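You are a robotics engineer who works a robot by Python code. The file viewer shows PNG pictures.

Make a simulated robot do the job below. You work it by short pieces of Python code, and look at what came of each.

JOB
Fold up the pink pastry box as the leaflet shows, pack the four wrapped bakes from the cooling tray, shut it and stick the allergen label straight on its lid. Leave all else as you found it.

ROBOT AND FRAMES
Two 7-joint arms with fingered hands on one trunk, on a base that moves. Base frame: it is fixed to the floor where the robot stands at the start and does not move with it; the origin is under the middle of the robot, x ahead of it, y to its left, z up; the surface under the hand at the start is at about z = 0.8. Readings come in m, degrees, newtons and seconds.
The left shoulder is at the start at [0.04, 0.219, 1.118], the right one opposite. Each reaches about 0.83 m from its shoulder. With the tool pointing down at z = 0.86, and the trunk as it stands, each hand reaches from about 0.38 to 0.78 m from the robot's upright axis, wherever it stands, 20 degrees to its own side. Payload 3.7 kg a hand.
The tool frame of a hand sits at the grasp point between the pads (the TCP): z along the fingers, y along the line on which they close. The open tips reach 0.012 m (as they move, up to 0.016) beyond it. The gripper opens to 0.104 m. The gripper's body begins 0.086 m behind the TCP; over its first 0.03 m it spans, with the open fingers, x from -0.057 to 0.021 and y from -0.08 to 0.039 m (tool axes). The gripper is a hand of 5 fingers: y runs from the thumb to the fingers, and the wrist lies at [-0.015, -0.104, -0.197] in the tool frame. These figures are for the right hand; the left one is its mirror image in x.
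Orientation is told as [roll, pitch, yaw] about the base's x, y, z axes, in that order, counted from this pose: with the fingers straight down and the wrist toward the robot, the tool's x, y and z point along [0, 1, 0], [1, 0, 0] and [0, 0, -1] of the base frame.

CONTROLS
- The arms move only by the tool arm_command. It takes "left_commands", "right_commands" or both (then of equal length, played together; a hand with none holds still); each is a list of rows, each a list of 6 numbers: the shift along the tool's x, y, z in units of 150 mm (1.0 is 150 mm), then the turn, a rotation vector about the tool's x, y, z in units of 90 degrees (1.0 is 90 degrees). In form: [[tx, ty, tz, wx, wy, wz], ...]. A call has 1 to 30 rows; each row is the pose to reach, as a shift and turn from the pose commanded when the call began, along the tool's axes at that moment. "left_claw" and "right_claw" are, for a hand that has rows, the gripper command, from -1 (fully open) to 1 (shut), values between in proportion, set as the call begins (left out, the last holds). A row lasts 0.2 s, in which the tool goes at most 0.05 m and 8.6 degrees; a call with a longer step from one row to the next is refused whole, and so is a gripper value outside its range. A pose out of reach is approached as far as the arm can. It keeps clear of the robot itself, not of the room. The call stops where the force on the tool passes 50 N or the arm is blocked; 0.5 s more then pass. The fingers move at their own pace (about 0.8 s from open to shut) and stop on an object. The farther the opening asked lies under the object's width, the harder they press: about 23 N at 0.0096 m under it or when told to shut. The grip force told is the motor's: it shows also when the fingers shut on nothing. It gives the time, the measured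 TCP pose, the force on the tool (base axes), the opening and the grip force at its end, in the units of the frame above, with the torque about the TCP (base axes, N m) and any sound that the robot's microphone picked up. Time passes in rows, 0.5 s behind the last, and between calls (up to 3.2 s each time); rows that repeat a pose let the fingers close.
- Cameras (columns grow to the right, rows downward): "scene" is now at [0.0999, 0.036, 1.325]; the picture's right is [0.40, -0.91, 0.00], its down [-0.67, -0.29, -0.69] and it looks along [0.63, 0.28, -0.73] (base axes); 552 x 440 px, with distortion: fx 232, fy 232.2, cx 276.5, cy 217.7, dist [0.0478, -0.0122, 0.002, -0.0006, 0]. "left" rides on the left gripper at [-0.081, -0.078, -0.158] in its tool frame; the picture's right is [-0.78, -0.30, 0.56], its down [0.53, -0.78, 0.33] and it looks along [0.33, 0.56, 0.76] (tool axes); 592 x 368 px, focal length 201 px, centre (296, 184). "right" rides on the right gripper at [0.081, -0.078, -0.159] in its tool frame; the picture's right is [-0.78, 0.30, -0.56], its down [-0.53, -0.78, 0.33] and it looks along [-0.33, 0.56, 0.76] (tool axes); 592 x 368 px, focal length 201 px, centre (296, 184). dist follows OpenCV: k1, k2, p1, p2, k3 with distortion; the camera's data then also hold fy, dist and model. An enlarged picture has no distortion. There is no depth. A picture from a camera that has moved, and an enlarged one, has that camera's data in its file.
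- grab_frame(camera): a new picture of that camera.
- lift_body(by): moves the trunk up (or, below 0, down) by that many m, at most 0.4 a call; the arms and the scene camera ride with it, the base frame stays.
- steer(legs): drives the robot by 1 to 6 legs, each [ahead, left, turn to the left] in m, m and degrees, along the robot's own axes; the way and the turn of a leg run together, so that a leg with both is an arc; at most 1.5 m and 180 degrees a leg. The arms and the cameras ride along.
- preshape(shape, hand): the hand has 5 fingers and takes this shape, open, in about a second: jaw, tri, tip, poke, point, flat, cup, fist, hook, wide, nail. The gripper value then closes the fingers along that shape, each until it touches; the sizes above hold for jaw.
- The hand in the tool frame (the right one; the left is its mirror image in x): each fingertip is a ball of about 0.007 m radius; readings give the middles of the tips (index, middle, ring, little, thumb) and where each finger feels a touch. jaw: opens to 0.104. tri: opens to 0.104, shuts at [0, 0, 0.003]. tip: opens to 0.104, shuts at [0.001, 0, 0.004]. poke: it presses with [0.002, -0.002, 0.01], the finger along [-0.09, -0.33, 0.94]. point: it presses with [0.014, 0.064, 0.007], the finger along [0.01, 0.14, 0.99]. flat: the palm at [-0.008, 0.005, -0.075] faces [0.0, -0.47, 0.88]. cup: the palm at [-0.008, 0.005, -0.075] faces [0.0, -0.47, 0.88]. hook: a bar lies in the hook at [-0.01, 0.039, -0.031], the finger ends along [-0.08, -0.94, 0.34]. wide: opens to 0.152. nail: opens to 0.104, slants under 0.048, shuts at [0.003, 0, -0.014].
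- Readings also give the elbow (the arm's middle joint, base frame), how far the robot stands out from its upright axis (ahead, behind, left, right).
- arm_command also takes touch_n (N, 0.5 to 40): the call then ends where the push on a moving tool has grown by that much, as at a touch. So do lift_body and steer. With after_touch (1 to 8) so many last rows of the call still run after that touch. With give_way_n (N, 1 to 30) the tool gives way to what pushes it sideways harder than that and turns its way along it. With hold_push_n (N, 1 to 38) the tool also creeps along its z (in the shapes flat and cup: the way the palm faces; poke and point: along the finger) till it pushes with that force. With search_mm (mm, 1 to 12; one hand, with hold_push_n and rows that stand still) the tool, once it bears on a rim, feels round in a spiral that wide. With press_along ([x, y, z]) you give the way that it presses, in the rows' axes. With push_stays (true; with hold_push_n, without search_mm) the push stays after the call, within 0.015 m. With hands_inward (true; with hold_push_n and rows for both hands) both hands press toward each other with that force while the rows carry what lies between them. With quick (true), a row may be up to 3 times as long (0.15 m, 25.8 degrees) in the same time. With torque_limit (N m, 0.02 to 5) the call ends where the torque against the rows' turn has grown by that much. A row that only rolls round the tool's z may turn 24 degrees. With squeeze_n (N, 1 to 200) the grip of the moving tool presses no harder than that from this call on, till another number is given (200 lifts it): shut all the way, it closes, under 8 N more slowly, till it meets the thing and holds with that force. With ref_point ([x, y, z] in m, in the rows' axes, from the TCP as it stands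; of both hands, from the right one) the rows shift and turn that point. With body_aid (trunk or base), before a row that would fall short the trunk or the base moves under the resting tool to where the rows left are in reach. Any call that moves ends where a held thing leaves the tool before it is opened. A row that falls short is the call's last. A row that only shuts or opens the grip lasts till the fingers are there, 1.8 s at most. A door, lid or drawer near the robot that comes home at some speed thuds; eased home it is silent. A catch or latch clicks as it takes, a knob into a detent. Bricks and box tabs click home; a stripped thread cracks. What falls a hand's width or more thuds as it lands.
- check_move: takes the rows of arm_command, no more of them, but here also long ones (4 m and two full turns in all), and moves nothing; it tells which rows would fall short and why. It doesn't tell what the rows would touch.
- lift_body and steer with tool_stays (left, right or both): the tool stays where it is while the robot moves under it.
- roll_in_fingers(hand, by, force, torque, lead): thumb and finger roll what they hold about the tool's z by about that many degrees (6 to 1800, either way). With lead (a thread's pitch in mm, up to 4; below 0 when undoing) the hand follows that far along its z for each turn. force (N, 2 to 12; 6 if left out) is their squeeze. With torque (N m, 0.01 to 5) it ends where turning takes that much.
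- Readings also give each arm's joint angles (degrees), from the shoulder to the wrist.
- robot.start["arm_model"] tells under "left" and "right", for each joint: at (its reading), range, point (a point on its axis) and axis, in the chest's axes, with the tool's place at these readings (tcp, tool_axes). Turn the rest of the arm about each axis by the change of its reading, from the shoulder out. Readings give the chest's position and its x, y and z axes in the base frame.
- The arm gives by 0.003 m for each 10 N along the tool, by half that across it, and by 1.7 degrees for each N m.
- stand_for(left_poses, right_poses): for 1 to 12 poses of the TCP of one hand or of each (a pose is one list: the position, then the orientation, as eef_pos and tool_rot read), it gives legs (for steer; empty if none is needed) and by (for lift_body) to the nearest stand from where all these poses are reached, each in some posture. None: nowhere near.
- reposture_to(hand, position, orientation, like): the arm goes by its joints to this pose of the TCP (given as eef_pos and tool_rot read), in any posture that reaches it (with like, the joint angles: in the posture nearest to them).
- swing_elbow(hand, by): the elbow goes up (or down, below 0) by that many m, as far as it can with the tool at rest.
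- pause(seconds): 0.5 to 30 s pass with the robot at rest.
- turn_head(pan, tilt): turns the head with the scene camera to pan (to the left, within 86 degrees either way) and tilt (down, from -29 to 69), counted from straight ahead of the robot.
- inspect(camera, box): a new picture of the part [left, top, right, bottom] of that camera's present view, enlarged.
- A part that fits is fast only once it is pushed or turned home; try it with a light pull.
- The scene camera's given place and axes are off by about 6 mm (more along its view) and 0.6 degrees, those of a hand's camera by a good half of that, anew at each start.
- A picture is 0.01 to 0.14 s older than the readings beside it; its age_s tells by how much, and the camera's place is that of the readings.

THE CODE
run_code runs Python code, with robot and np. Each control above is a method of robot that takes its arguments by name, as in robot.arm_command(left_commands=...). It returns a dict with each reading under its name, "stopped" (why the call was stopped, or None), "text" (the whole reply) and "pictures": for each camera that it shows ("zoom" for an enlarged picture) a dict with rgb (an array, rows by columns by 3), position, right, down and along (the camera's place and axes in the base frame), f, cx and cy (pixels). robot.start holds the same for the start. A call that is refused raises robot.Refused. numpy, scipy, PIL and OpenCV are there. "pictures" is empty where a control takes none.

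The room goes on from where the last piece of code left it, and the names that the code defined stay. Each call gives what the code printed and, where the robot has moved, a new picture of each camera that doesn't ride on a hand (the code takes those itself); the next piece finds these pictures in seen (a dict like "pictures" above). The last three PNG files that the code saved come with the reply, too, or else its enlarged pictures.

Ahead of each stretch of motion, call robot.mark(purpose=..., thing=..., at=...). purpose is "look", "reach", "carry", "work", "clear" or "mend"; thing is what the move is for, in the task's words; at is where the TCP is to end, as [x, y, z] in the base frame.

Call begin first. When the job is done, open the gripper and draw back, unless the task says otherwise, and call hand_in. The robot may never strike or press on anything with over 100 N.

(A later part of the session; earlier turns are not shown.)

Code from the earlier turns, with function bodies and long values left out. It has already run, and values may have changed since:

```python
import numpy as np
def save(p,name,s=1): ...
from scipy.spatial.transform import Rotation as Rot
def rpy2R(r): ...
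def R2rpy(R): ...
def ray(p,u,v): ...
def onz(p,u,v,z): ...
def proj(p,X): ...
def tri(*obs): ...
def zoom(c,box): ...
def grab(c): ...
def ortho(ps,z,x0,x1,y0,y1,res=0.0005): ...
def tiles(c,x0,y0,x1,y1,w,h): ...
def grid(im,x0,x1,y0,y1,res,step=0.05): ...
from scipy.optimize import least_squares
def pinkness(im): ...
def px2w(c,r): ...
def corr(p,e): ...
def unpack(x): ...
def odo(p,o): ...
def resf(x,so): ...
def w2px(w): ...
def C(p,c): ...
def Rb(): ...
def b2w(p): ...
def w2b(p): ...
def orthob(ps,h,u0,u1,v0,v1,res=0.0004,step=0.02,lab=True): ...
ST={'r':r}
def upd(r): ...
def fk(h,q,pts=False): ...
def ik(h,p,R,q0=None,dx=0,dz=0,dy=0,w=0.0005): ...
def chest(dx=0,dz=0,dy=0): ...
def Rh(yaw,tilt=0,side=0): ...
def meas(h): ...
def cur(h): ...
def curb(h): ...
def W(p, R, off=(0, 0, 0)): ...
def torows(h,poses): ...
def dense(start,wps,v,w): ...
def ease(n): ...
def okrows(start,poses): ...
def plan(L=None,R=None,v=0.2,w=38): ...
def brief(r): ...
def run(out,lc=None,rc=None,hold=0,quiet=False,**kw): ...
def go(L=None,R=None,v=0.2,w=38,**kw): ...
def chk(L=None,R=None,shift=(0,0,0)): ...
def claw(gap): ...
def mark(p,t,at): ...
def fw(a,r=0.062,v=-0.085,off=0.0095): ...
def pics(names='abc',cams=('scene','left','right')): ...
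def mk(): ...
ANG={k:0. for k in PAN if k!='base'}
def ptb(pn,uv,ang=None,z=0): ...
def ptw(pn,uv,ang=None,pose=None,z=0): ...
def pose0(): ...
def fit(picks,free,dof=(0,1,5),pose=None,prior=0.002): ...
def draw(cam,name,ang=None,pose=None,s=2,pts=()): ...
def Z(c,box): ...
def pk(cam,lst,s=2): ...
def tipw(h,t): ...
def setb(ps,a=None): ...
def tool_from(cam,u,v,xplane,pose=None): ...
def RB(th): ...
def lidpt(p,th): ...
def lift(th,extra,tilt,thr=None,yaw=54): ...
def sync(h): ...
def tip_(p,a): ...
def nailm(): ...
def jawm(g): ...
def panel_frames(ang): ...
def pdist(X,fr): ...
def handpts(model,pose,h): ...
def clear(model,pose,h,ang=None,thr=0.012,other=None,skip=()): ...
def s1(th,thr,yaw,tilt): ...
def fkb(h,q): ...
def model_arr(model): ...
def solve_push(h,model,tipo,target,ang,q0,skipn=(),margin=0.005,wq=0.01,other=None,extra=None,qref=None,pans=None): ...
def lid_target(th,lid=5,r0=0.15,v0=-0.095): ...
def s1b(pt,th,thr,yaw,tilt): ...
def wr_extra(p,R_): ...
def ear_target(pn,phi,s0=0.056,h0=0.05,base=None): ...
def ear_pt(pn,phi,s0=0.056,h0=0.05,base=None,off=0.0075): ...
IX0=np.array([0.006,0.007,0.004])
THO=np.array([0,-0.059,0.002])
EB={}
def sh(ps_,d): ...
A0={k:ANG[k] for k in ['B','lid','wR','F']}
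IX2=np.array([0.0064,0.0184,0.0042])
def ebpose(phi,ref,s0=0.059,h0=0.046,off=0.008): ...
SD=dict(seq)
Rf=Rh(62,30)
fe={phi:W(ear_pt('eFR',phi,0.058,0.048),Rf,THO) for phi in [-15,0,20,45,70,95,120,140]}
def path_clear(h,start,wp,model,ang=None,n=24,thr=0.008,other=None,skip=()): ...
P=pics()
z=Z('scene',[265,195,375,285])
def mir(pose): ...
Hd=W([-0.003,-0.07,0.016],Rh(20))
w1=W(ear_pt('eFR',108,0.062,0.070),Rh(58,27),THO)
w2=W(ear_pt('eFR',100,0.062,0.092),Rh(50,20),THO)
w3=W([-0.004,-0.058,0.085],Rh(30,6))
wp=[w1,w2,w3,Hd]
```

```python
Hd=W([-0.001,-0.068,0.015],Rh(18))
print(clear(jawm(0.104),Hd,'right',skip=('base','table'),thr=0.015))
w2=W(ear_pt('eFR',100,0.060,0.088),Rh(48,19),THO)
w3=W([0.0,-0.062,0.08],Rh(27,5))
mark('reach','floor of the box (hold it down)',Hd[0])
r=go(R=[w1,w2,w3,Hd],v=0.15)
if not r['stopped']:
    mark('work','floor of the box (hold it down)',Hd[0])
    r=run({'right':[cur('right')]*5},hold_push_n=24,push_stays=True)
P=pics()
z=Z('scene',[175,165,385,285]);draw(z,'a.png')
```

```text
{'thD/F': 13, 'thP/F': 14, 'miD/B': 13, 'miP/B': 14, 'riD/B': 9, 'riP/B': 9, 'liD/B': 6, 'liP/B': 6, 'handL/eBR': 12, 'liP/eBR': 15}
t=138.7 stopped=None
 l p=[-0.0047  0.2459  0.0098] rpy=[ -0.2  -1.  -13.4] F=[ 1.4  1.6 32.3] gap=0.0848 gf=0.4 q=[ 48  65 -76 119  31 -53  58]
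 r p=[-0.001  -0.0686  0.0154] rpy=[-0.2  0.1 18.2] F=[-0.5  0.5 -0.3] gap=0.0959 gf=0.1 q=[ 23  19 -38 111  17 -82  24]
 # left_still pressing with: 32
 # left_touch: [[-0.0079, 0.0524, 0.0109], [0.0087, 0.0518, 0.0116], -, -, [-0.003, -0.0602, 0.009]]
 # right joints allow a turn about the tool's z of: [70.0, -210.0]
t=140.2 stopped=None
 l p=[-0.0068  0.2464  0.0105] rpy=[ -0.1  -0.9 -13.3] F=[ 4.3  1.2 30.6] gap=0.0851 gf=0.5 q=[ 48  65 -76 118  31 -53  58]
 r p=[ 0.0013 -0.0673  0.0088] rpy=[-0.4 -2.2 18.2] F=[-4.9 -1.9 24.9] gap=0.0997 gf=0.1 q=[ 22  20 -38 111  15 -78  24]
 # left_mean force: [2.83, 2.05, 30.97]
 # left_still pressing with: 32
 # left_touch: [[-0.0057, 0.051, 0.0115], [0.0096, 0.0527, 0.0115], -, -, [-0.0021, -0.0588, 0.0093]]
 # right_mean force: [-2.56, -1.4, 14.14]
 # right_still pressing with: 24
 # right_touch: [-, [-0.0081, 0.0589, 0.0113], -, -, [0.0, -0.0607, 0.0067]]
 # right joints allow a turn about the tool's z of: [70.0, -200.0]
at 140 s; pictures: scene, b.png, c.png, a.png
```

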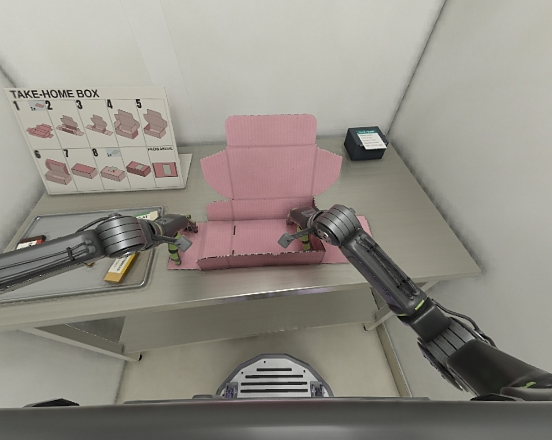

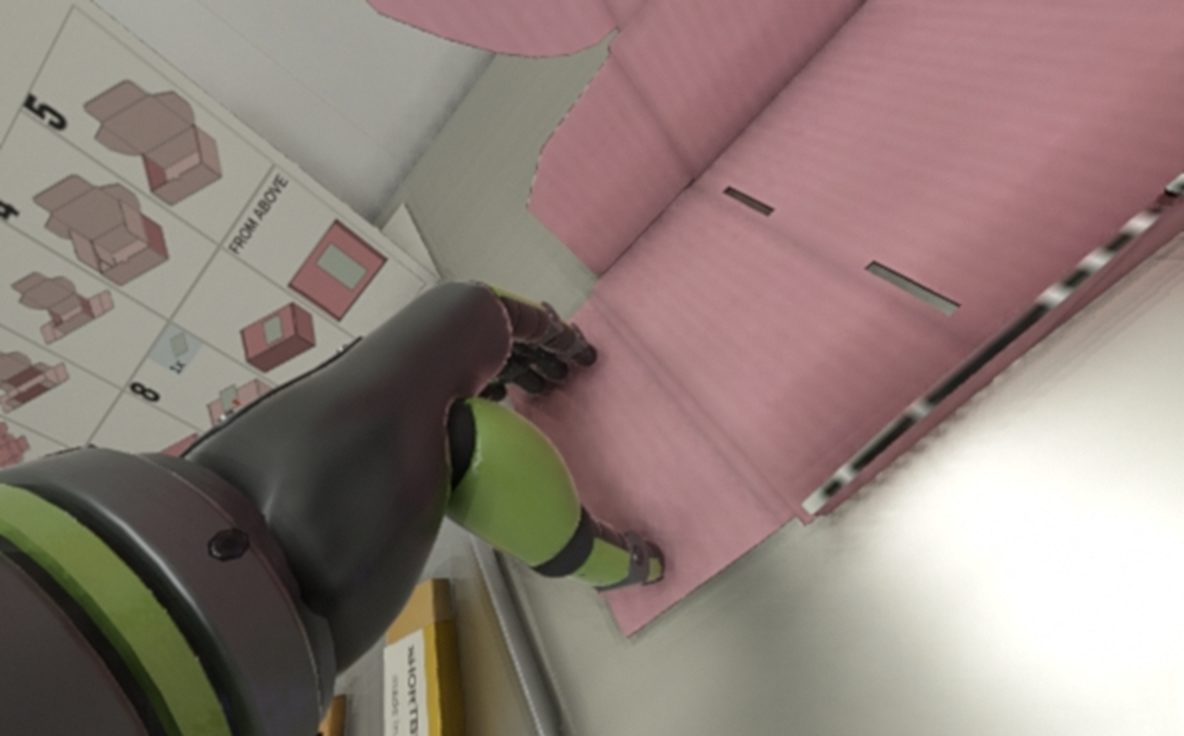

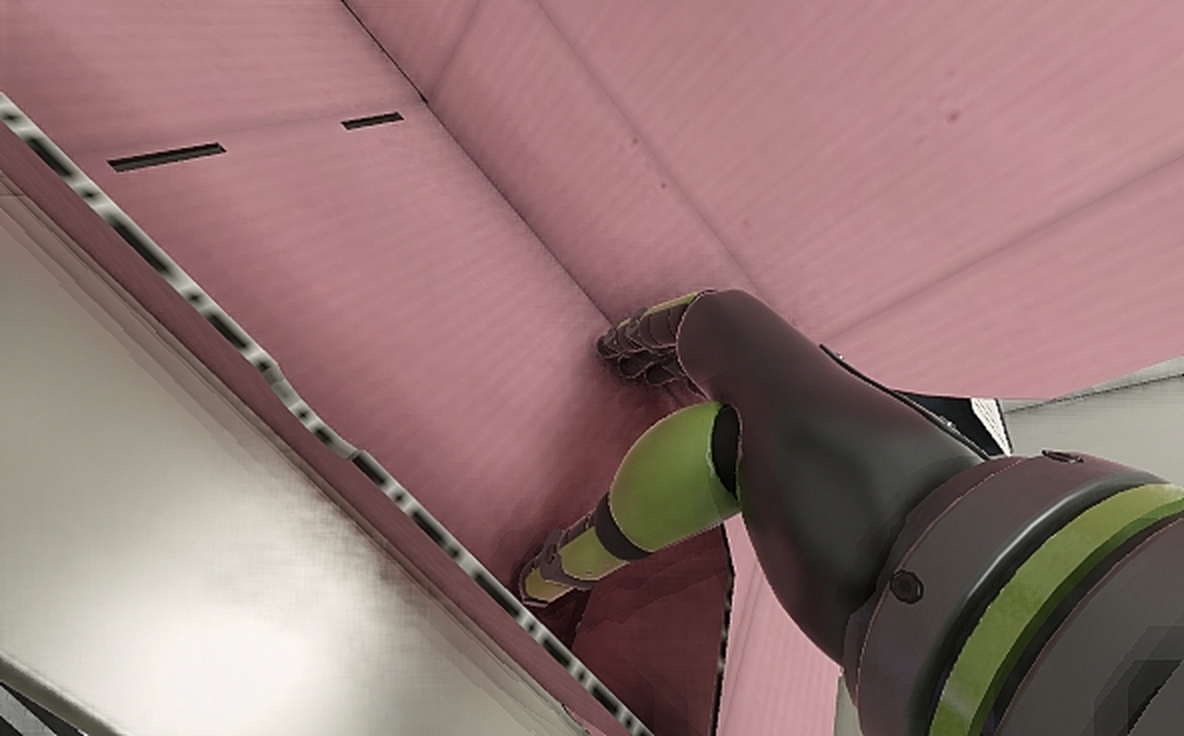

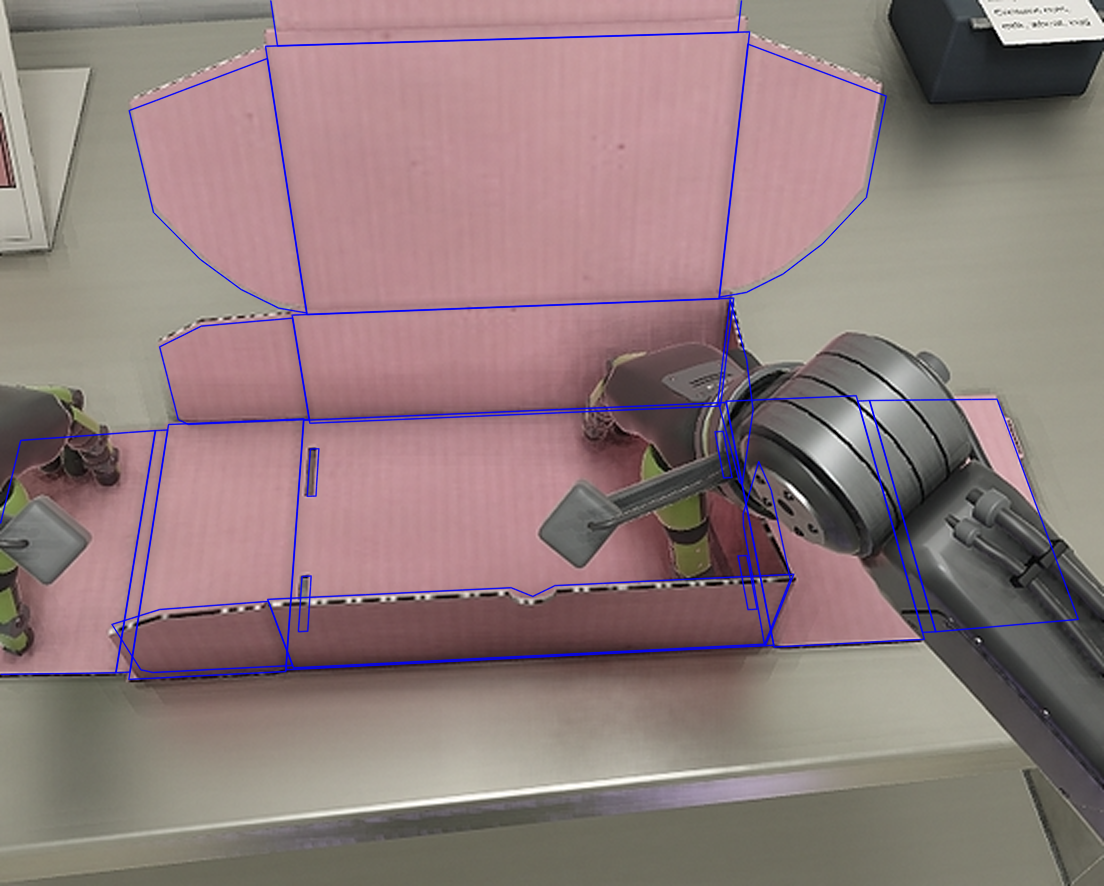

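```python
def mo(t): return np.array(t)*[-1,1,1]
def ebL(phi,yaw,tilt,side,s0=0.059,h0=0.046,off=0.008): return W(ear_pt('eBL',phi,s0,h0,off=off),Rh(yaw,tilt,side),mo(IX2))
def yts(R_):
    # box-frame rotation -> yaw,tilt,side
    s=least_squares(lambda x:Rot.from_matrix(Rh(*x).T@R_).as_rotvec(),[0,20,0]);return s.x
for k in SD: print(k,yts(Rb().T@mir(SD[k])[1]).round(1))
O=handpts(jawm(0.1),meas('right'),'right')
for phi in (-10,0,15,30):
  for y,t,s in [(-68,42,-8),(-76,40,-5),(-72,36,0),(-80,35,0)]:
    p=ebL(phi,y,t,s);q=ik('left',*p,q0=[30,28,-15,62,113,-84,-82]*np.array([1,1,1,1,1,1,1]))
    print(phi,(y,t,s),w2b(p[0]).round(3),clear(jawm(0.021),p,'left',{'eBL':max(phi,0)},thr=0.008),q[0].round(),round(q[1],4))
```

```text
50 [-70.   41.8 -10.2]
65 [-70.   41.8 -10.2]
82 [-70.2  43.8 -12.8]
100 [-57.2  48.4 -26.4]
120 [-39.8  48.4 -30.6]
140 [-19.9  48.7 -33.6]
-10 (-68, 42, -8) [0.108 0.194 0.03 ] {'ixD/eBL': 7} [ 36.  26. -14.  47. 110. -78. -89.] 0.0
-10 (-76, 40, -5) [0.11  0.195 0.031] {'ixD/eBL': 7} [ 43.  25. -18.  39. 109. -85. -95.] 0.0
-10 (-72, 36, 0) [0.108 0.195 0.032] {'ixD/eBL': 4} [ 33.  29. -15.  58. 105. -73. -86.] 0.0
-10 (-80, 35, 0) [0.111 0.195 0.033] {'ixD/eBL': 5} [ 42.  27. -19.  46. 105. -82. -93.] 0.0
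0 (-68, 42, -8) [0.098 0.197 0.032] {'thD/eBL': 6, 'ixD/eBL': -3} [ 34.  27. -13.  52. 111. -78. -88.] 0.0
0 (-76, 40, -5) [0.1   0.197 0.033] {'ixD/eBL': -3} [ 40.  27. -17.  44. 109. -84. -92.] 0.0
0 (-72, 36, 0) [0.098 0.198 0.034] {'ixD/eBL': -5} [ 31.  30. -15.  62. 105. -72. -84.] 0.0
0 (-80, 35, 0) [0.101 0.198 0.035] {'ixD/eBL': -4} [ 39.  28. -18.  51. 106. -81. -91.] 0.0
15 (-68, 42, -8) [0.083 0.197 0.035] {'ixD/eBL': -1} [ 30.  29. -12.  58. 111. -77. -85.] 0.0
15 (-76, 40, -5) [0.085 0.198 0.036] {'ixD/eBL': -2} [ 35.  28. -15.  52. 110. -83. -89.] 0.0
15 (-72, 36, 0) [0.083 0.198 0.037] {'ixD/eBL': -4} [ 27.  31. -13.  68. 105. -71. -82.] 0.0
15 (-80, 35, 0) [0.085 0.198 0.038] {'ixD/eBL': -3} [ 35.  30. -17.  57. 106. -80. -88.] 0.0
30 (-68, 42, -8) [0.068 0.194 0.038] {'ixD/eBL': 1} [ 26.  30. -11.  64. 111. -75. -83.] 0.0
30 (-76, 40, -5) [0.07  0.194 0.039] {'ixD/eBL': 0} [ 31.  30. -14.  59. 110. -81. -86.] 0.0
30 (-72, 36, 0) [0.068 0.195 0.04 ] {'ixD/eBL': -2} [ 24.  32. -12.  73. 105. -70. -80.] 0.0
30 (-80, 35, 0) [0.071 0.195 0.041] {'ixD/eBL': -2} [ 31.  31. -16.  64. 106. -79. -85.] 0.0
at 140 s; pictures: none, as the robot has not moved
```

```python
sync('left')
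LB={phi:ebL(phi,-68,42,-9,h0=0.05) for phi in (-16,0,20,40)}
LB[62]=ebL(62,-69,42,-10,h0=0.048);LB[82]=ebL(82,-67,44,-15);LB[100]=ebL(100,-57,48,-26);LB[120]=ebL(120,-40,48,-30);LB[138]=ebL(138,-22,48,-33)
q=ST['r']['left_joint angles']
for k,p in LB.items():
    q,e,_,Pj=ik('left',*p,q0=q if k>-16 else [36,26,-14,47,110,-78,-89])
    print(k,w2b(p[0]).round(3),clear(jawm(0.021),p,'left',{'eBL':max(k,0)},thr=0.008,other=O),q.round(),'elb',w2b(Pj[3]).round(2),'wr',w2b(Pj[5]).round(2))
l0=W([0.012,0.248,0.04],Rh(-20,5))
l1=sh(LB[-16],(-0.012,0.05,0.012))
path_clear('left',l0,[l1,LB[-16]],lambda s:jawm(max(0.021,0.085-0.15*s)),thr=0.008)
chk(L=[l0,l1]+list(LB.values()))
```

```text
-16 [0.114 0.192 0.032] {} [ 39.  25. -15.  43. 110. -80. -90.] elb [-0.21  0.36  0.17] wr [0.08 0.4  0.11]
0 [0.099 0.197 0.036] {'thD/eBL': 6, 'ixD/eBL': -2} [ 35.  27. -14.  51. 111. -79. -87.] elb [-0.22  0.37  0.16] wr [0.06 0.41 0.11]
20 [0.079 0.196 0.04 ] {'ixD/eBL': 0} [ 29.  29. -12.  59. 111. -77. -84.] elb [-0.25  0.38  0.14] wr [0.04 0.4  0.11]
40 [0.059 0.189 0.044] {'ixD/eBL': 1} [ 25.  30. -11.  67. 112. -75. -81.] elb [-0.27  0.39  0.14] wr [0.02 0.4  0.12]
62 [0.043 0.174 0.045] {'ixD/eBL': 1} [ 22.  30. -12.  72. 111. -74. -78.] elb [-0.28  0.39  0.13] wr [0.01 0.38 0.12]
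82 [0.033 0.155 0.044] {'ixD/eBL': 1, 'miD/eBL': 7} [ 22.  29. -13.  71. 113. -75. -77.] elb [-0.28  0.38  0.12] wr [0.01 0.37 0.11]
100 [0.029 0.135 0.042] {'ixD/eBL': 1, 'miD/eBL': 1, 'riD/eBL': 5} [ 20.  25. -11.  70. 116. -73. -76.] elb [-0.29  0.37  0.11] wr [0.01 0.35 0.08]
120 [0.029 0.113 0.041] {'ixD/eBL': 1, 'miD/eBL': -1, 'riD/eBL': 1} [  9.  22.  -8.  84. 112. -56. -69.] elb [-0.34  0.35  0.09] wr [-0.05  0.32  0.07]
138 [0.034 0.095 0.039] {'ixD/eBL': 1, 'miD/eBL': -2, 'riD/eBL': -1} [  0.  17.  -8.  94. 103. -36. -64.] elb [-0.38  0.33  0.07] wr [-0.09  0.28  0.07]
every row is in reach
left fingertips at the last pose, as now bent (base frame): [[0.51, 0.409, 0.879], [0.521, 0.422, 0.875], [0.527, 0.435, 0.869], [0.527, 0.456, 0.872], [0.444, 0.429, 0.803]]
at 140 s; pictures: scene
```

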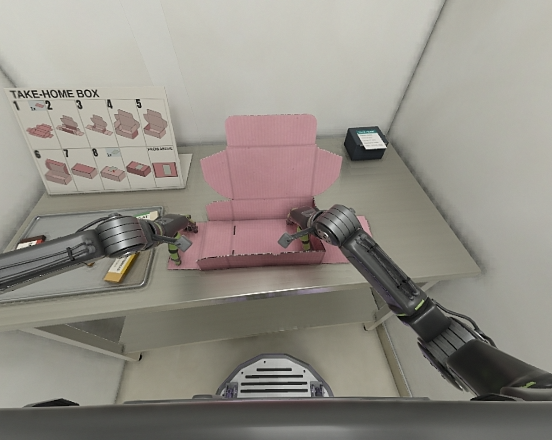

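```python
LB[82]=ebL(82,-66,40,-14);LB[100]=ebL(100,-55,41,-22);LB[120]=ebL(120,-38,42,-26);LB[138]=ebL(138,-20,43,-30)
q=[22,30,-12,72,111,-74,-78]
for k in (82,100,120,138):
    p=LB[k];q,e,_,Pj=ik('left',*p,q0=q)
    X,rad,nm=handpts(jawm(0.021),p,'left')
    print(k,w2b(p[0]).round(3),clear(jawm(0.021),p,'left',{'eBL':max(k,0)},thr=0.012,other=O),q.round(),'wr low',min(X[i,2]-rad[i] for i in range(len(nm)) if nm[i] in('wrist','cuff','cam')).round(3),w2b(Pj[5]).round(2))
z=Z('scene',[0,190,200,315]);save(z,'a.png',2)
for uv in [(328,415),(296,572),(75,435),(208,560),(240,567),(313,425),(262,432)]:
    print(uv,w2b(onz(P['s'],uv[0]/2,uv[1]/2,0.82)).round(3))
```

```text
82 [0.032 0.155 0.045] {'ixD/eBL': 1, 'miD/eBL': 7} [ 21.  30. -13.  76. 109. -71. -72.] wr low 0.078 [0.01 0.36 0.12]
100 [0.027 0.136 0.045] {'ixD/eBL': 1, 'miD/eBL': 4, 'riD/eBL': 9} [ 16.  29. -12.  81. 109. -64. -66.] wr low 0.069 [-0.01  0.35  0.11]
120 [0.027 0.114 0.043] {'ixD/eBL': 1, 'miD/eBL': 1, 'riD/eBL': 5} [  6.  25. -10.  93. 101. -47. -57.] wr low 0.062 [-0.06  0.31  0.1 ]
138 [0.032 0.095 0.041] {'cuff/eFL': 12, 'ixD/eBL': 1, 'miD/eBL': 0, 'riD/eBL': 3} [ -1.  18. -10. 101.  86. -30. -46.] wr low 0.054 [-0.11  0.26  0.09]
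(328, 415) [0.128 0.335 0.016]
(296, 572) [-0.122  0.313  0.016]
(75, 435) [0.109 0.683 0.016]
(208, 560) [-0.1    0.422  0.016]
(240, 567) [-0.111  0.381  0.016]
(313, 425) [0.109 0.353 0.016]
(262, 432) [0.1   0.423 0.016]
at 140 s; pictures: a.png
```

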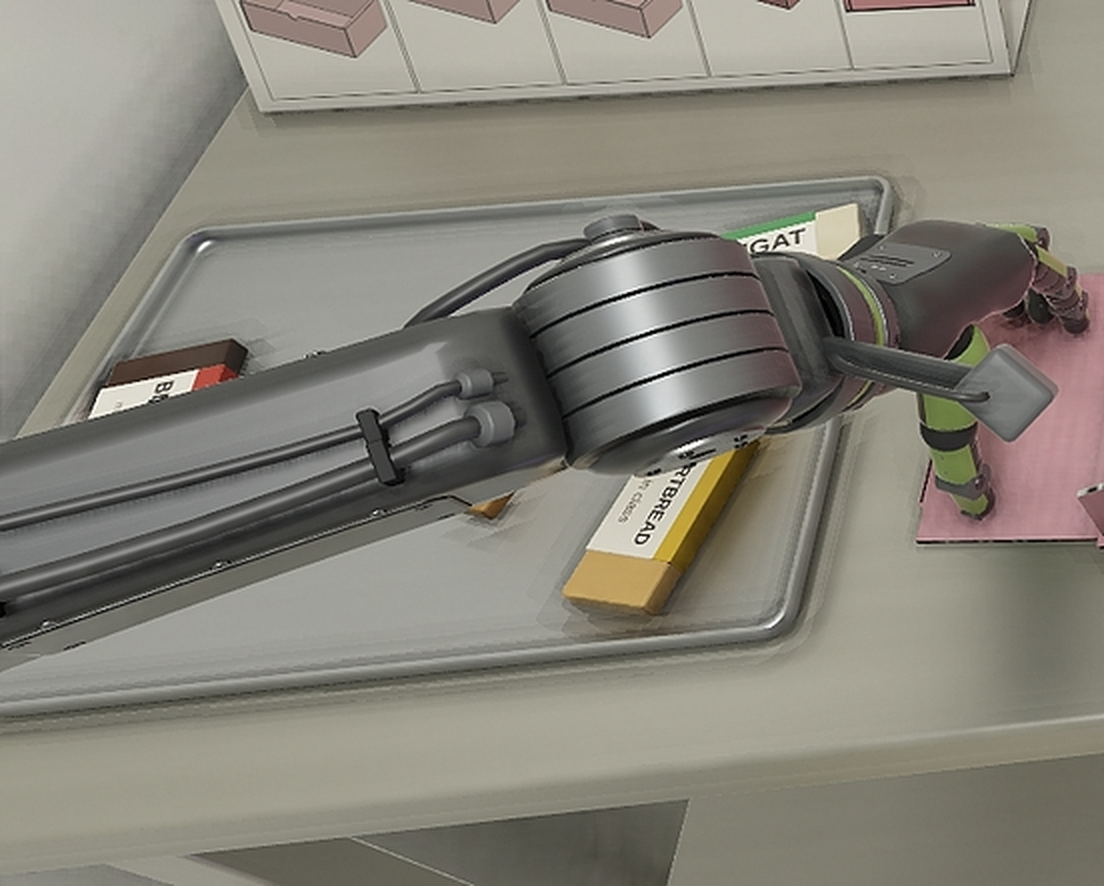

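```python
mark('reach','left back ear of the box',LB[-16][0])
r=go(L=[l0],v=0.12,quiet=True)
l1=sh(LB[-16],(-0.010,0.045,0.016))
r=go(L=[l1,LB[-16]],lc=claw(0.021),v=0.15)
P=pics()
draw(P['l'],'b.png');draw(P['r'],'c.png')
print(ST['r']['left_fingertips'])
```

```text
t=146.8 stopped=None
 l p=[0.1137 0.1938 0.0305] rpy=[ -9.8 -41.5 -67.7] F=[-1.3 -0.2  0. ] gap=0.0201 gf=0.1 q=[ 44  36 -47  47 140 -69 -95]
 r p=[ 0.0034 -0.0665  0.009 ] rpy=[-0.4 -2.1 18.2] F=[-4.4 -2.6 24.6] gap=0.0935 gf=0.1 q=[ 22  20 -38 111  15 -78  24]
 # right_still pressing with: 24
 # right_touch: [-, [-0.0075, 0.0617, 0.0128], -, -, [0.0033, -0.0662, 0.0068]]
 # left joints allow a turn about the tool's z of: [20.0, -60.0]
[[-0.0061, 0.0169, 0.004], [0.0113, 0.0167, 0.0043], [0.0272, 0.0182, -0.0002], [0.0428, 0.0203, -0.0119], [0.0006, -0.0189, 0.0029]]
at 148 s; pictures: scene, a.png, b.png, c.png
```

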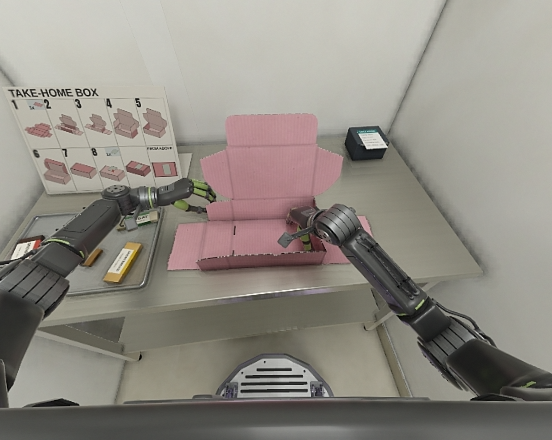

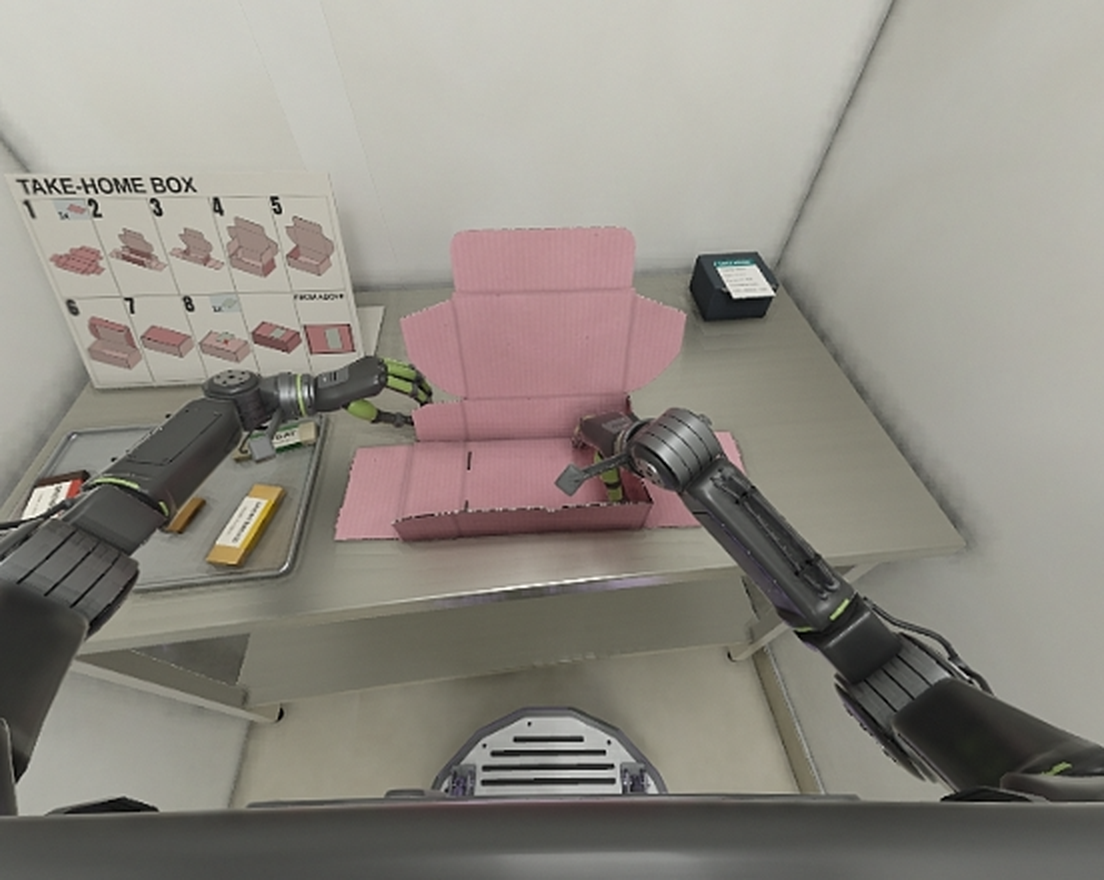

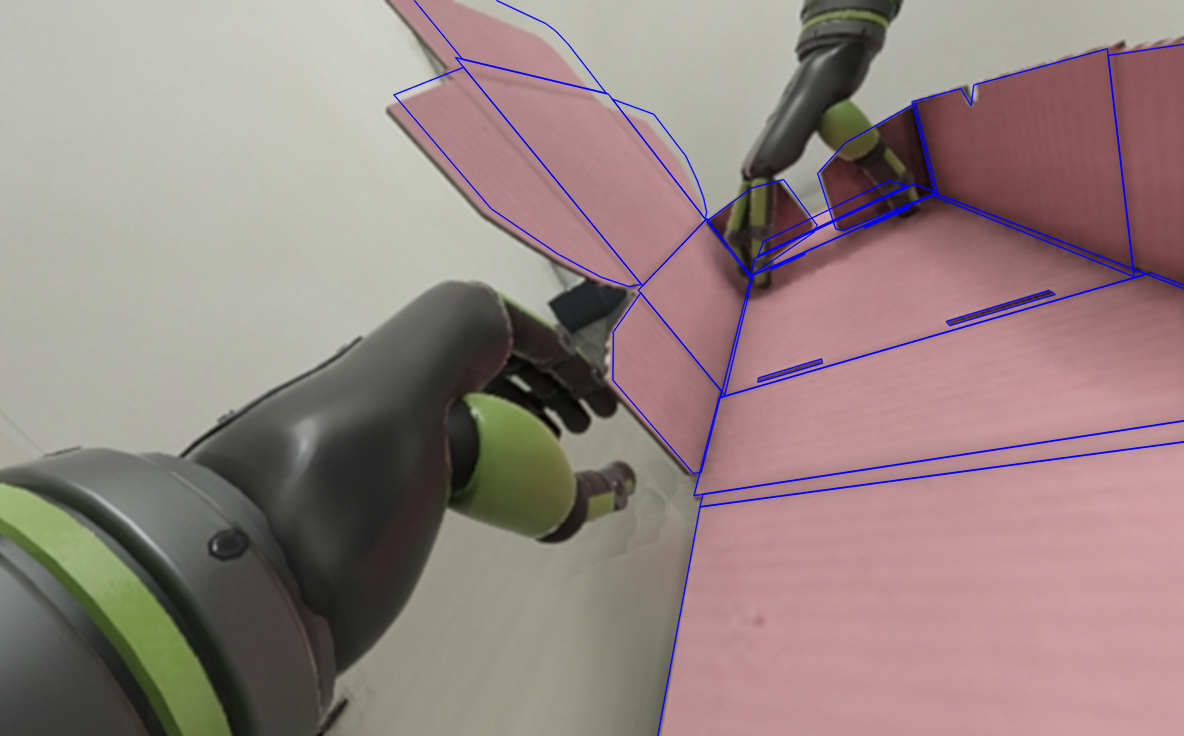

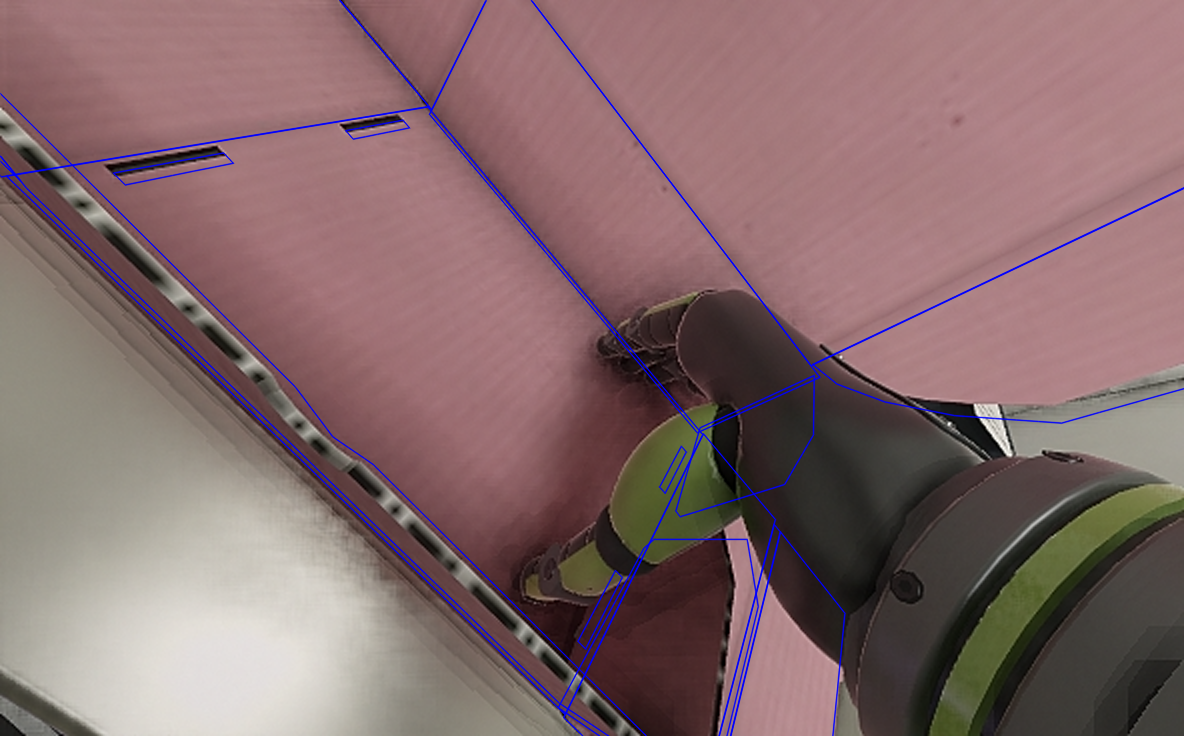

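```python
wp=[LB[k] for k in (0,20,40,62,82,100,120,138)]
chk(L=wp)
mark('work','left back ear of the box',LB[138][0])
r=go(L=wp,v=0.08,w=30)
P=pics()
z=Z('scene',[165,170,305,282]);draw(z,'a.png',{**ANG,'eBL':137})
draw(P['r'],'c.png',{**ANG,'eBL':137})
```

```text
every row is in reach
left fingertips at the last pose, as now bent (base frame): [[0.488, 0.413, 0.855], [0.496, 0.426, 0.849], [0.502, 0.441, 0.846], [0.506, 0.461, 0.849], [0.464, 0.423, 0.829]]
t=153.0 stopped=None
 l p=[0.0324 0.0954 0.042 ] rpy=[-30.2 -42.7 -20.1] F=[-0.4  0.8 -0.2] gap=0.0204 gf=0.0 q=[ 11  42 -39 103 137  -3 -76]
 r p=[ 0.0033 -0.0666  0.0089] rpy=[-0.4 -1.8 18.2] F=[-2.3 -2.2 24.3] gap=0.0934 gf=0.1 q=[ 22  20 -38 111  15 -79  24]
 # left_touch: [[-0.0056, 0.0188, 0.012], [0.011, 0.0367, 0.0007], -, -, -]
 # right_still pressing with: 24
 # right_touch: [-, [-0.0077, 0.0629, 0.0115], -, -, [0.0029, -0.0656, 0.0074]]
 # left joints allow a turn about the tool's z of: [310.0, -50.0]
at 155 s; pictures: scene, b.png, a.png, c.png
```

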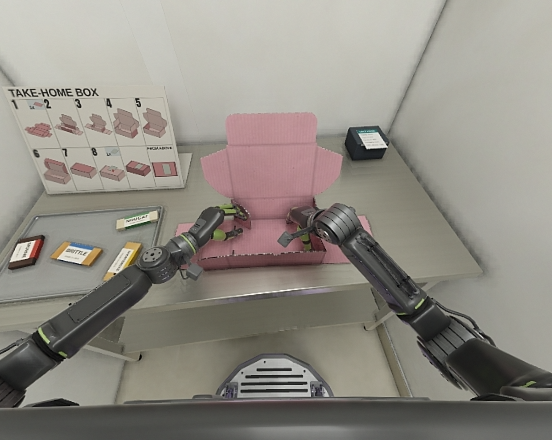

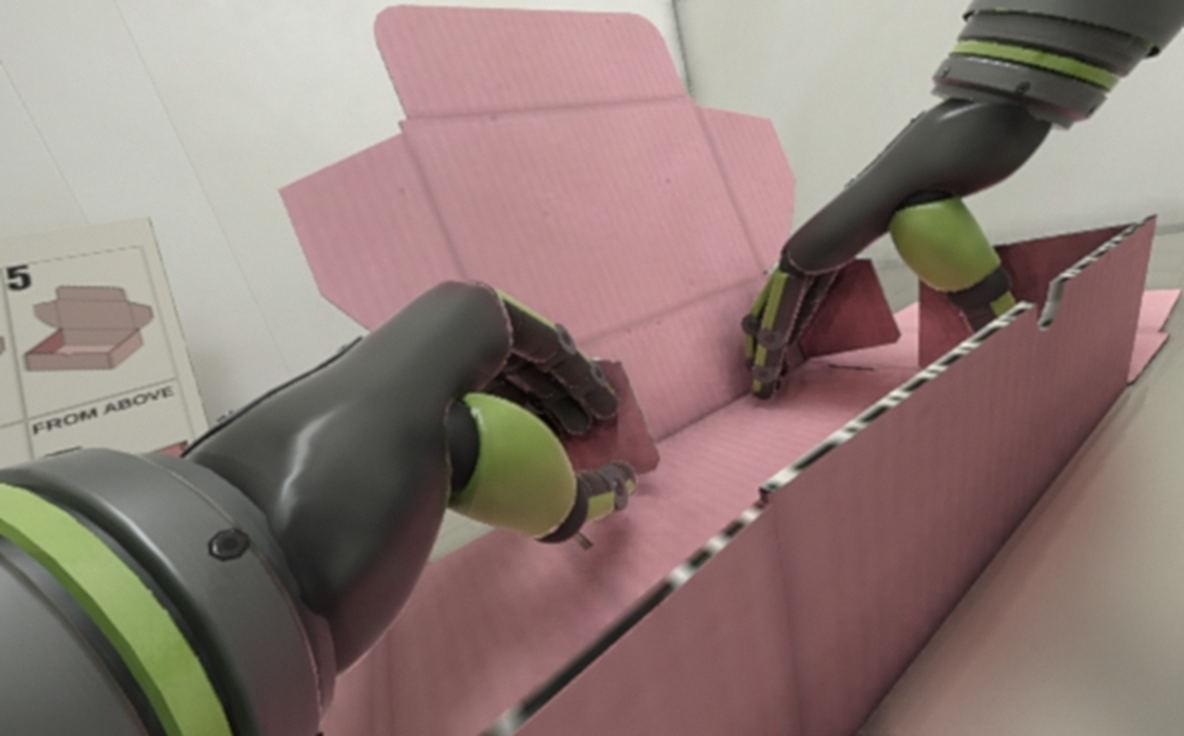

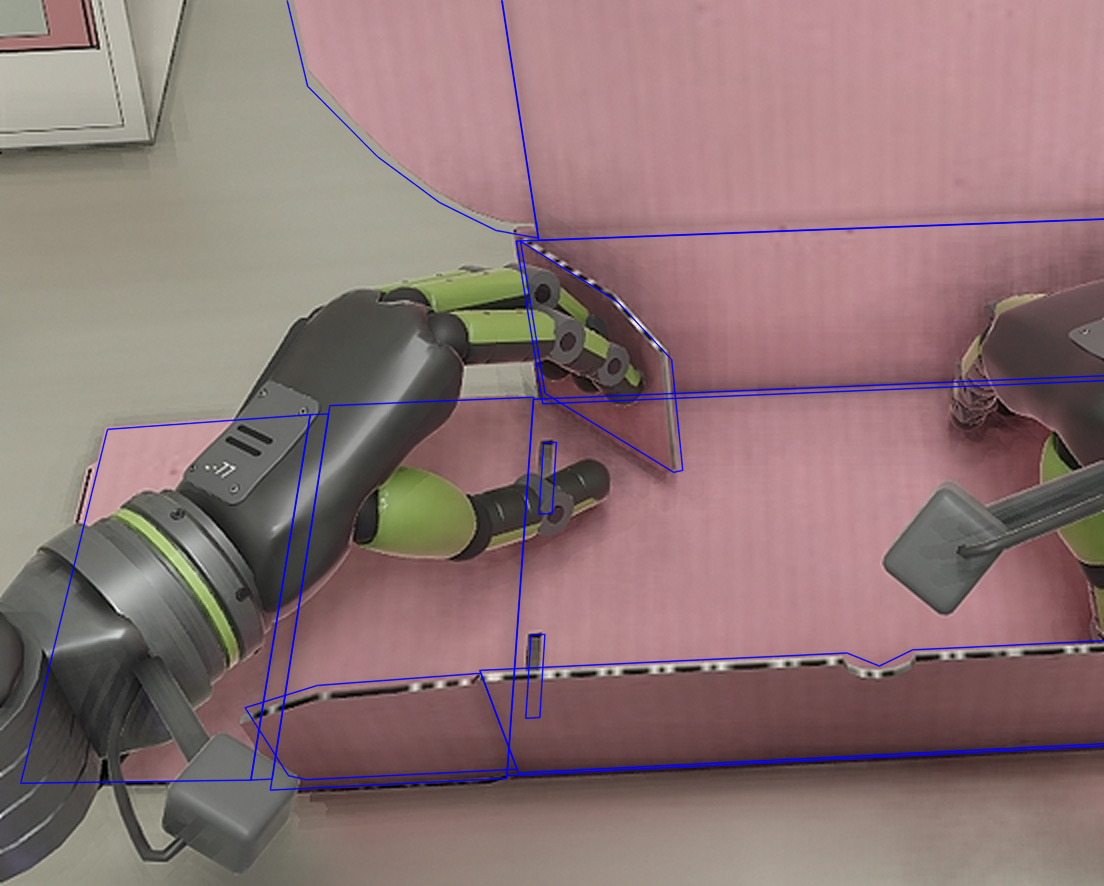

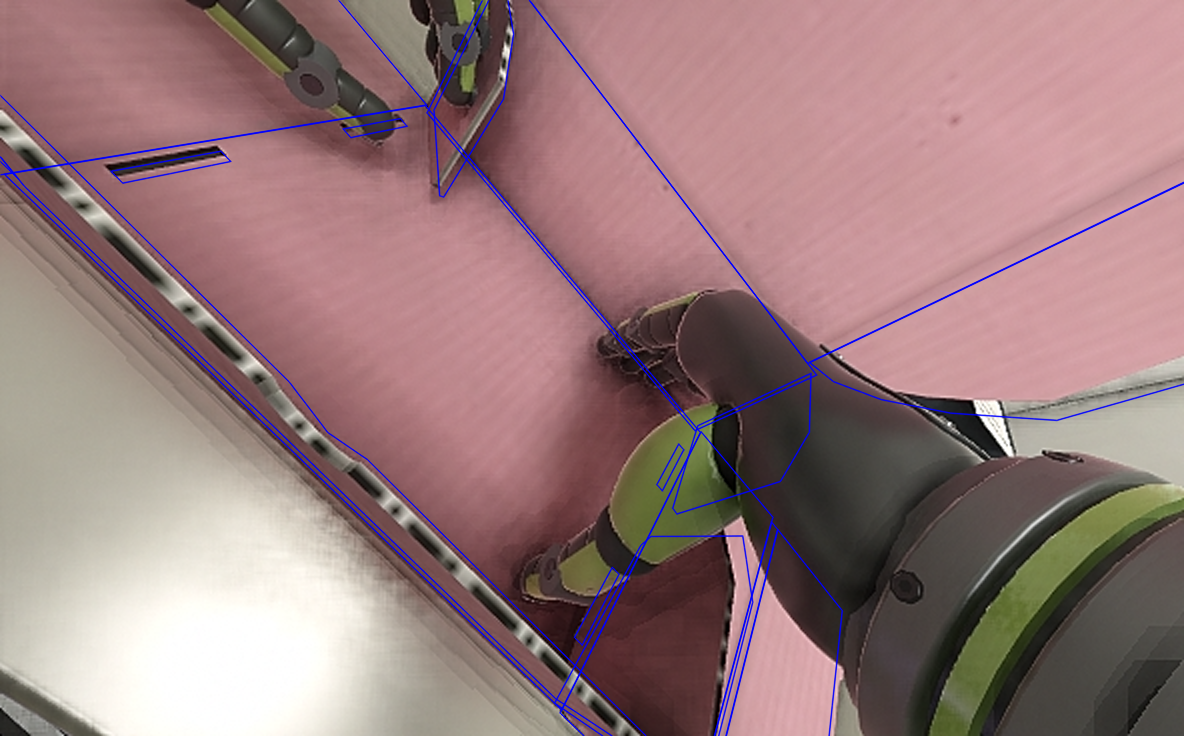

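```python
TR1=Z('scene',[0,195,175,305]);TR2=Z('scene',[0,215,110,290]);TR3=Z('scene',[90,200,175,290])
save(TR1,'t.png',2)
ANG['eBL']=90.;ANG['F']=85.5;A0['F']=85.5
sync('left')
retL=[LB[120],LB[100],sh(LB[82],(0,0.012,0.006))]
Rf=Rh(-62,30)
feL={phi:W(ear_pt('eFL',phi,0.058,0.048),Rf,THO) for phi in [-15,0,20,45,70,95,120,138]}
m1=(b2w([-0.008,0.185,0.105]),Rb()@Rh(-64,36));m2=sh(feL[-15],(-0.003,0.015,0.055))
path_clear('left',retL[-1],[m1,m2,feL[-15]],lambda s:jawm(min(0.104,0.021+s*0.25)),thr=0.010)
O=handpts(jawm(0.104),meas('right'),'right')
print(clear(jawm(0.104),feL[138],'left',{'eFL':137},other=O))
chk(L=retL+[m1,m2]+list(feL.values()))
mark('clear','left back ear of the box',retL[-1][0])
r=go(L=retL,v=0.12,quiet=True)
mark('reach','left front ear of the box',feL[-15][0])
r=go(L=[m1,m2,feL[-15]],lc=-1,v=0.16)
P=pics('abc')
draw(P['l'],'b.png');save(TR1,'t.png',2)
```

```text
{'thD/eFL': -2, 'thP/eFL': 1, 'ixD/other': 22, 'miD/other': 28}
every row is in reach
left fingertips at the last pose, as now bent (base frame): [[0.448, 0.343, 0.89], [0.46, 0.353, 0.89], [0.472, 0.364, 0.894], [0.482, 0.377, 0.905], [0.432, 0.371, 0.873]]
t=162.5 stopped=None
 l p=[-0.0844  0.1291  0.0777] rpy=[ -0.1 -29.7 -61.8] F=[ 0.5  0.4 -0.1] gap=0.1019 gf=0.0 q=[ 28  71 -61 127  75 -11 -20]
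 r p=[ 0.0037 -0.0663  0.0089] rpy=[-0.4 -1.8 18.3] F=[-0.7 -0.5 23.1] gap=0.0931 gf=0.0 q=[ 22  20 -38 111  15 -78  24]
 # right_still pressing with: 24
 # right_touch: [-, [-0.0084, 0.0617, 0.0104], -, -, [0.0032, -0.065, 0.0077]]
 # left joints allow a turn about the tool's z of: [0.0, 0.0]
at 164 s; pictures: scene, c.png, b.png, t.png
```

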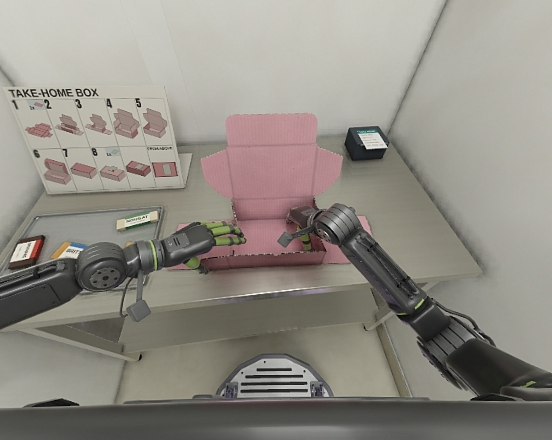

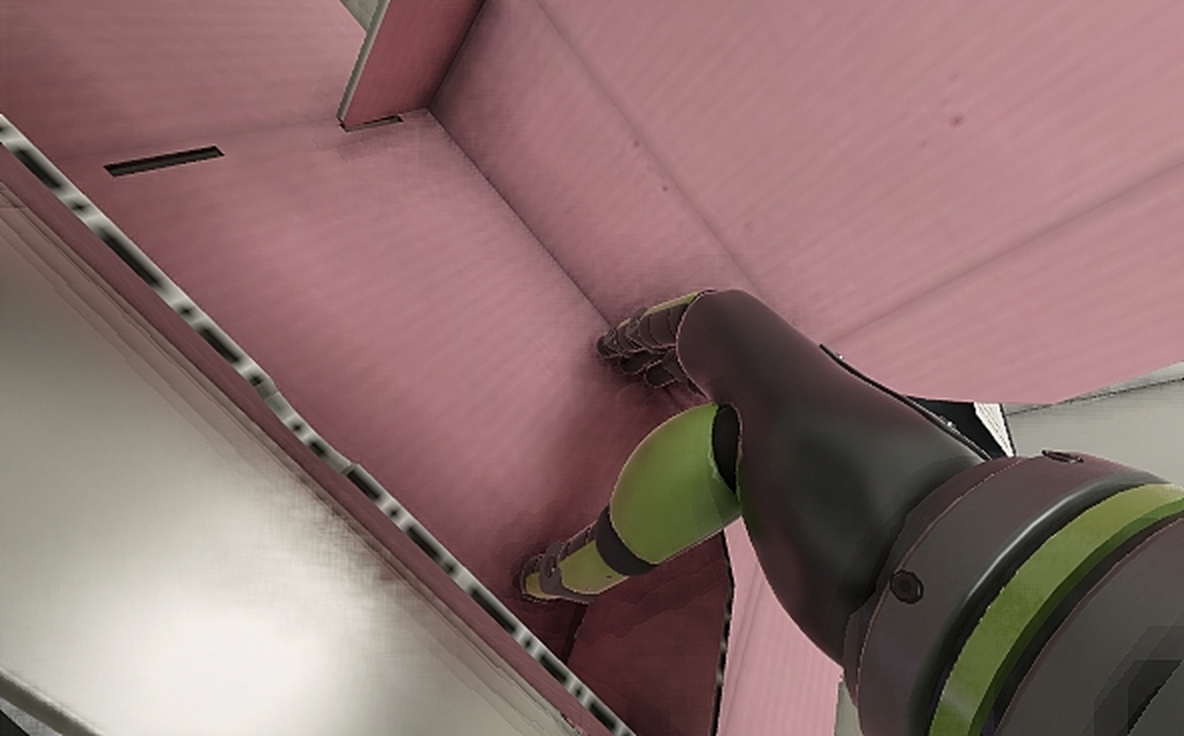

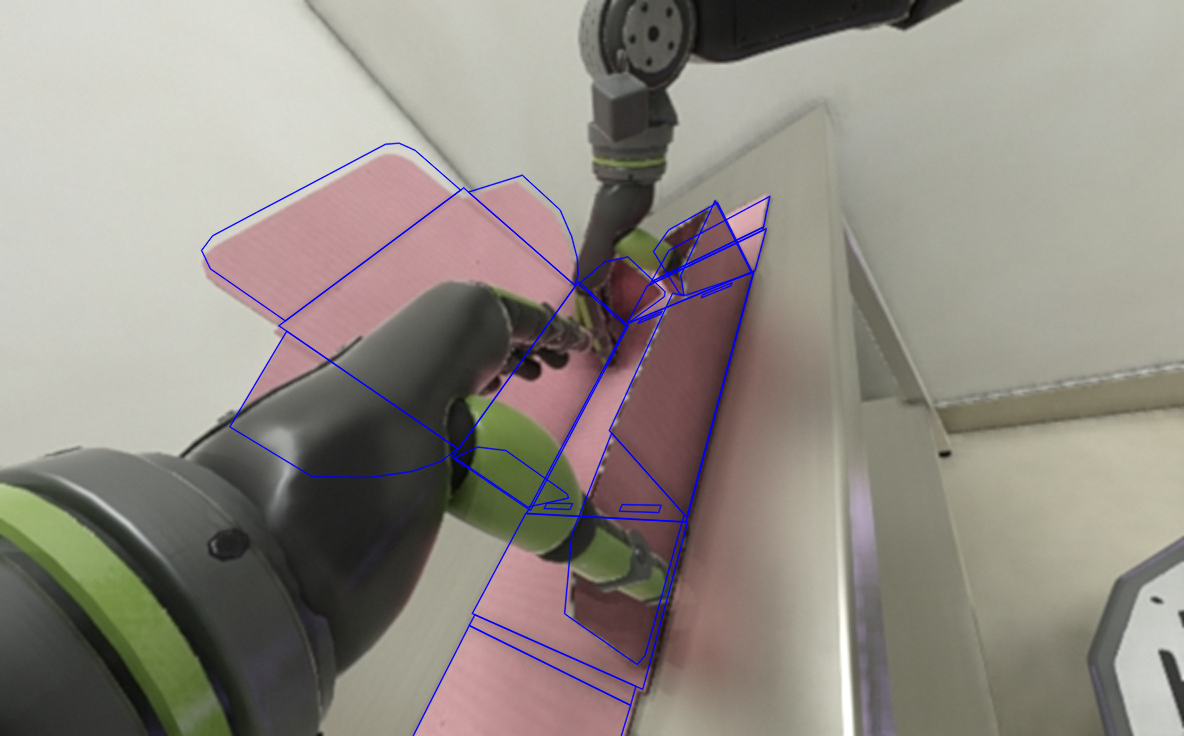

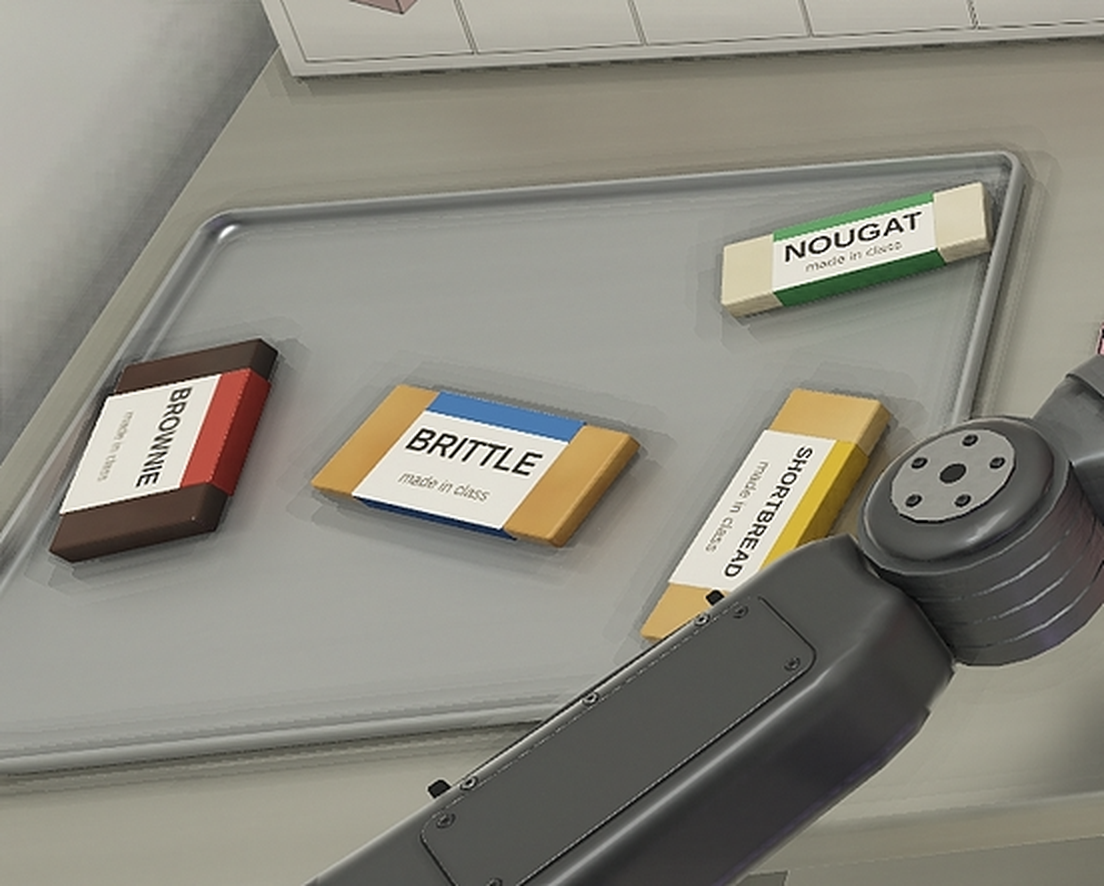

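```python
wp=[feL[k] for k in (0,20,45,70,95,120,138)]
chk(L=wp)
mark('work','left front ear of the box',feL[138][0])
r=go(L=wp,v=0.08)
P=pics()
z=Z('scene',[185,195,325,290]);draw(z,'a.png',{**ANG,'eFL':137})
draw(P['l'],'b.png',{**ANG,'eFL':137})
draw(P['r'],'c.png',{**ANG,'eFL':137})
```

```text
every row is in reach
left fingertips at the last pose, as now bent (base frame): [[0.469, 0.315, 0.912], [0.483, 0.325, 0.911], [0.495, 0.335, 0.915], [0.498, 0.356, 0.927], [0.41, 0.399, 0.854]]
t=169.0 stopped=None
 l p=[-0.014   0.0383  0.0795] rpy=[  0.1 -29.7 -62.1] F=[ 0.7  0.2 -0.4] gap=0.1019 gf=0.0 q=[ 38  48 -61 115  58 -25  -3]
 r p=[ 0.0036 -0.0666  0.0091] rpy=[-0.4 -1.9 18.3] F=[-3.2 -1.4 24.4] gap=0.0932 gf=0.1 q=[ 22  20 -38 111  15 -79  24]
 # left_touch: [-, -, -, -, [-0.0107, -0.051, -0.0175]]
 # right_still pressing with: 24
 # right_touch: [-, [-0.0091, 0.0616, 0.0123], -, -, [0.0047, -0.0646, 0.0068]]
 # left joints allow a turn about the tool's z of: [10.0, -110.0]
at 171 s; pictures: scene, a.png, b.png, c.png
```

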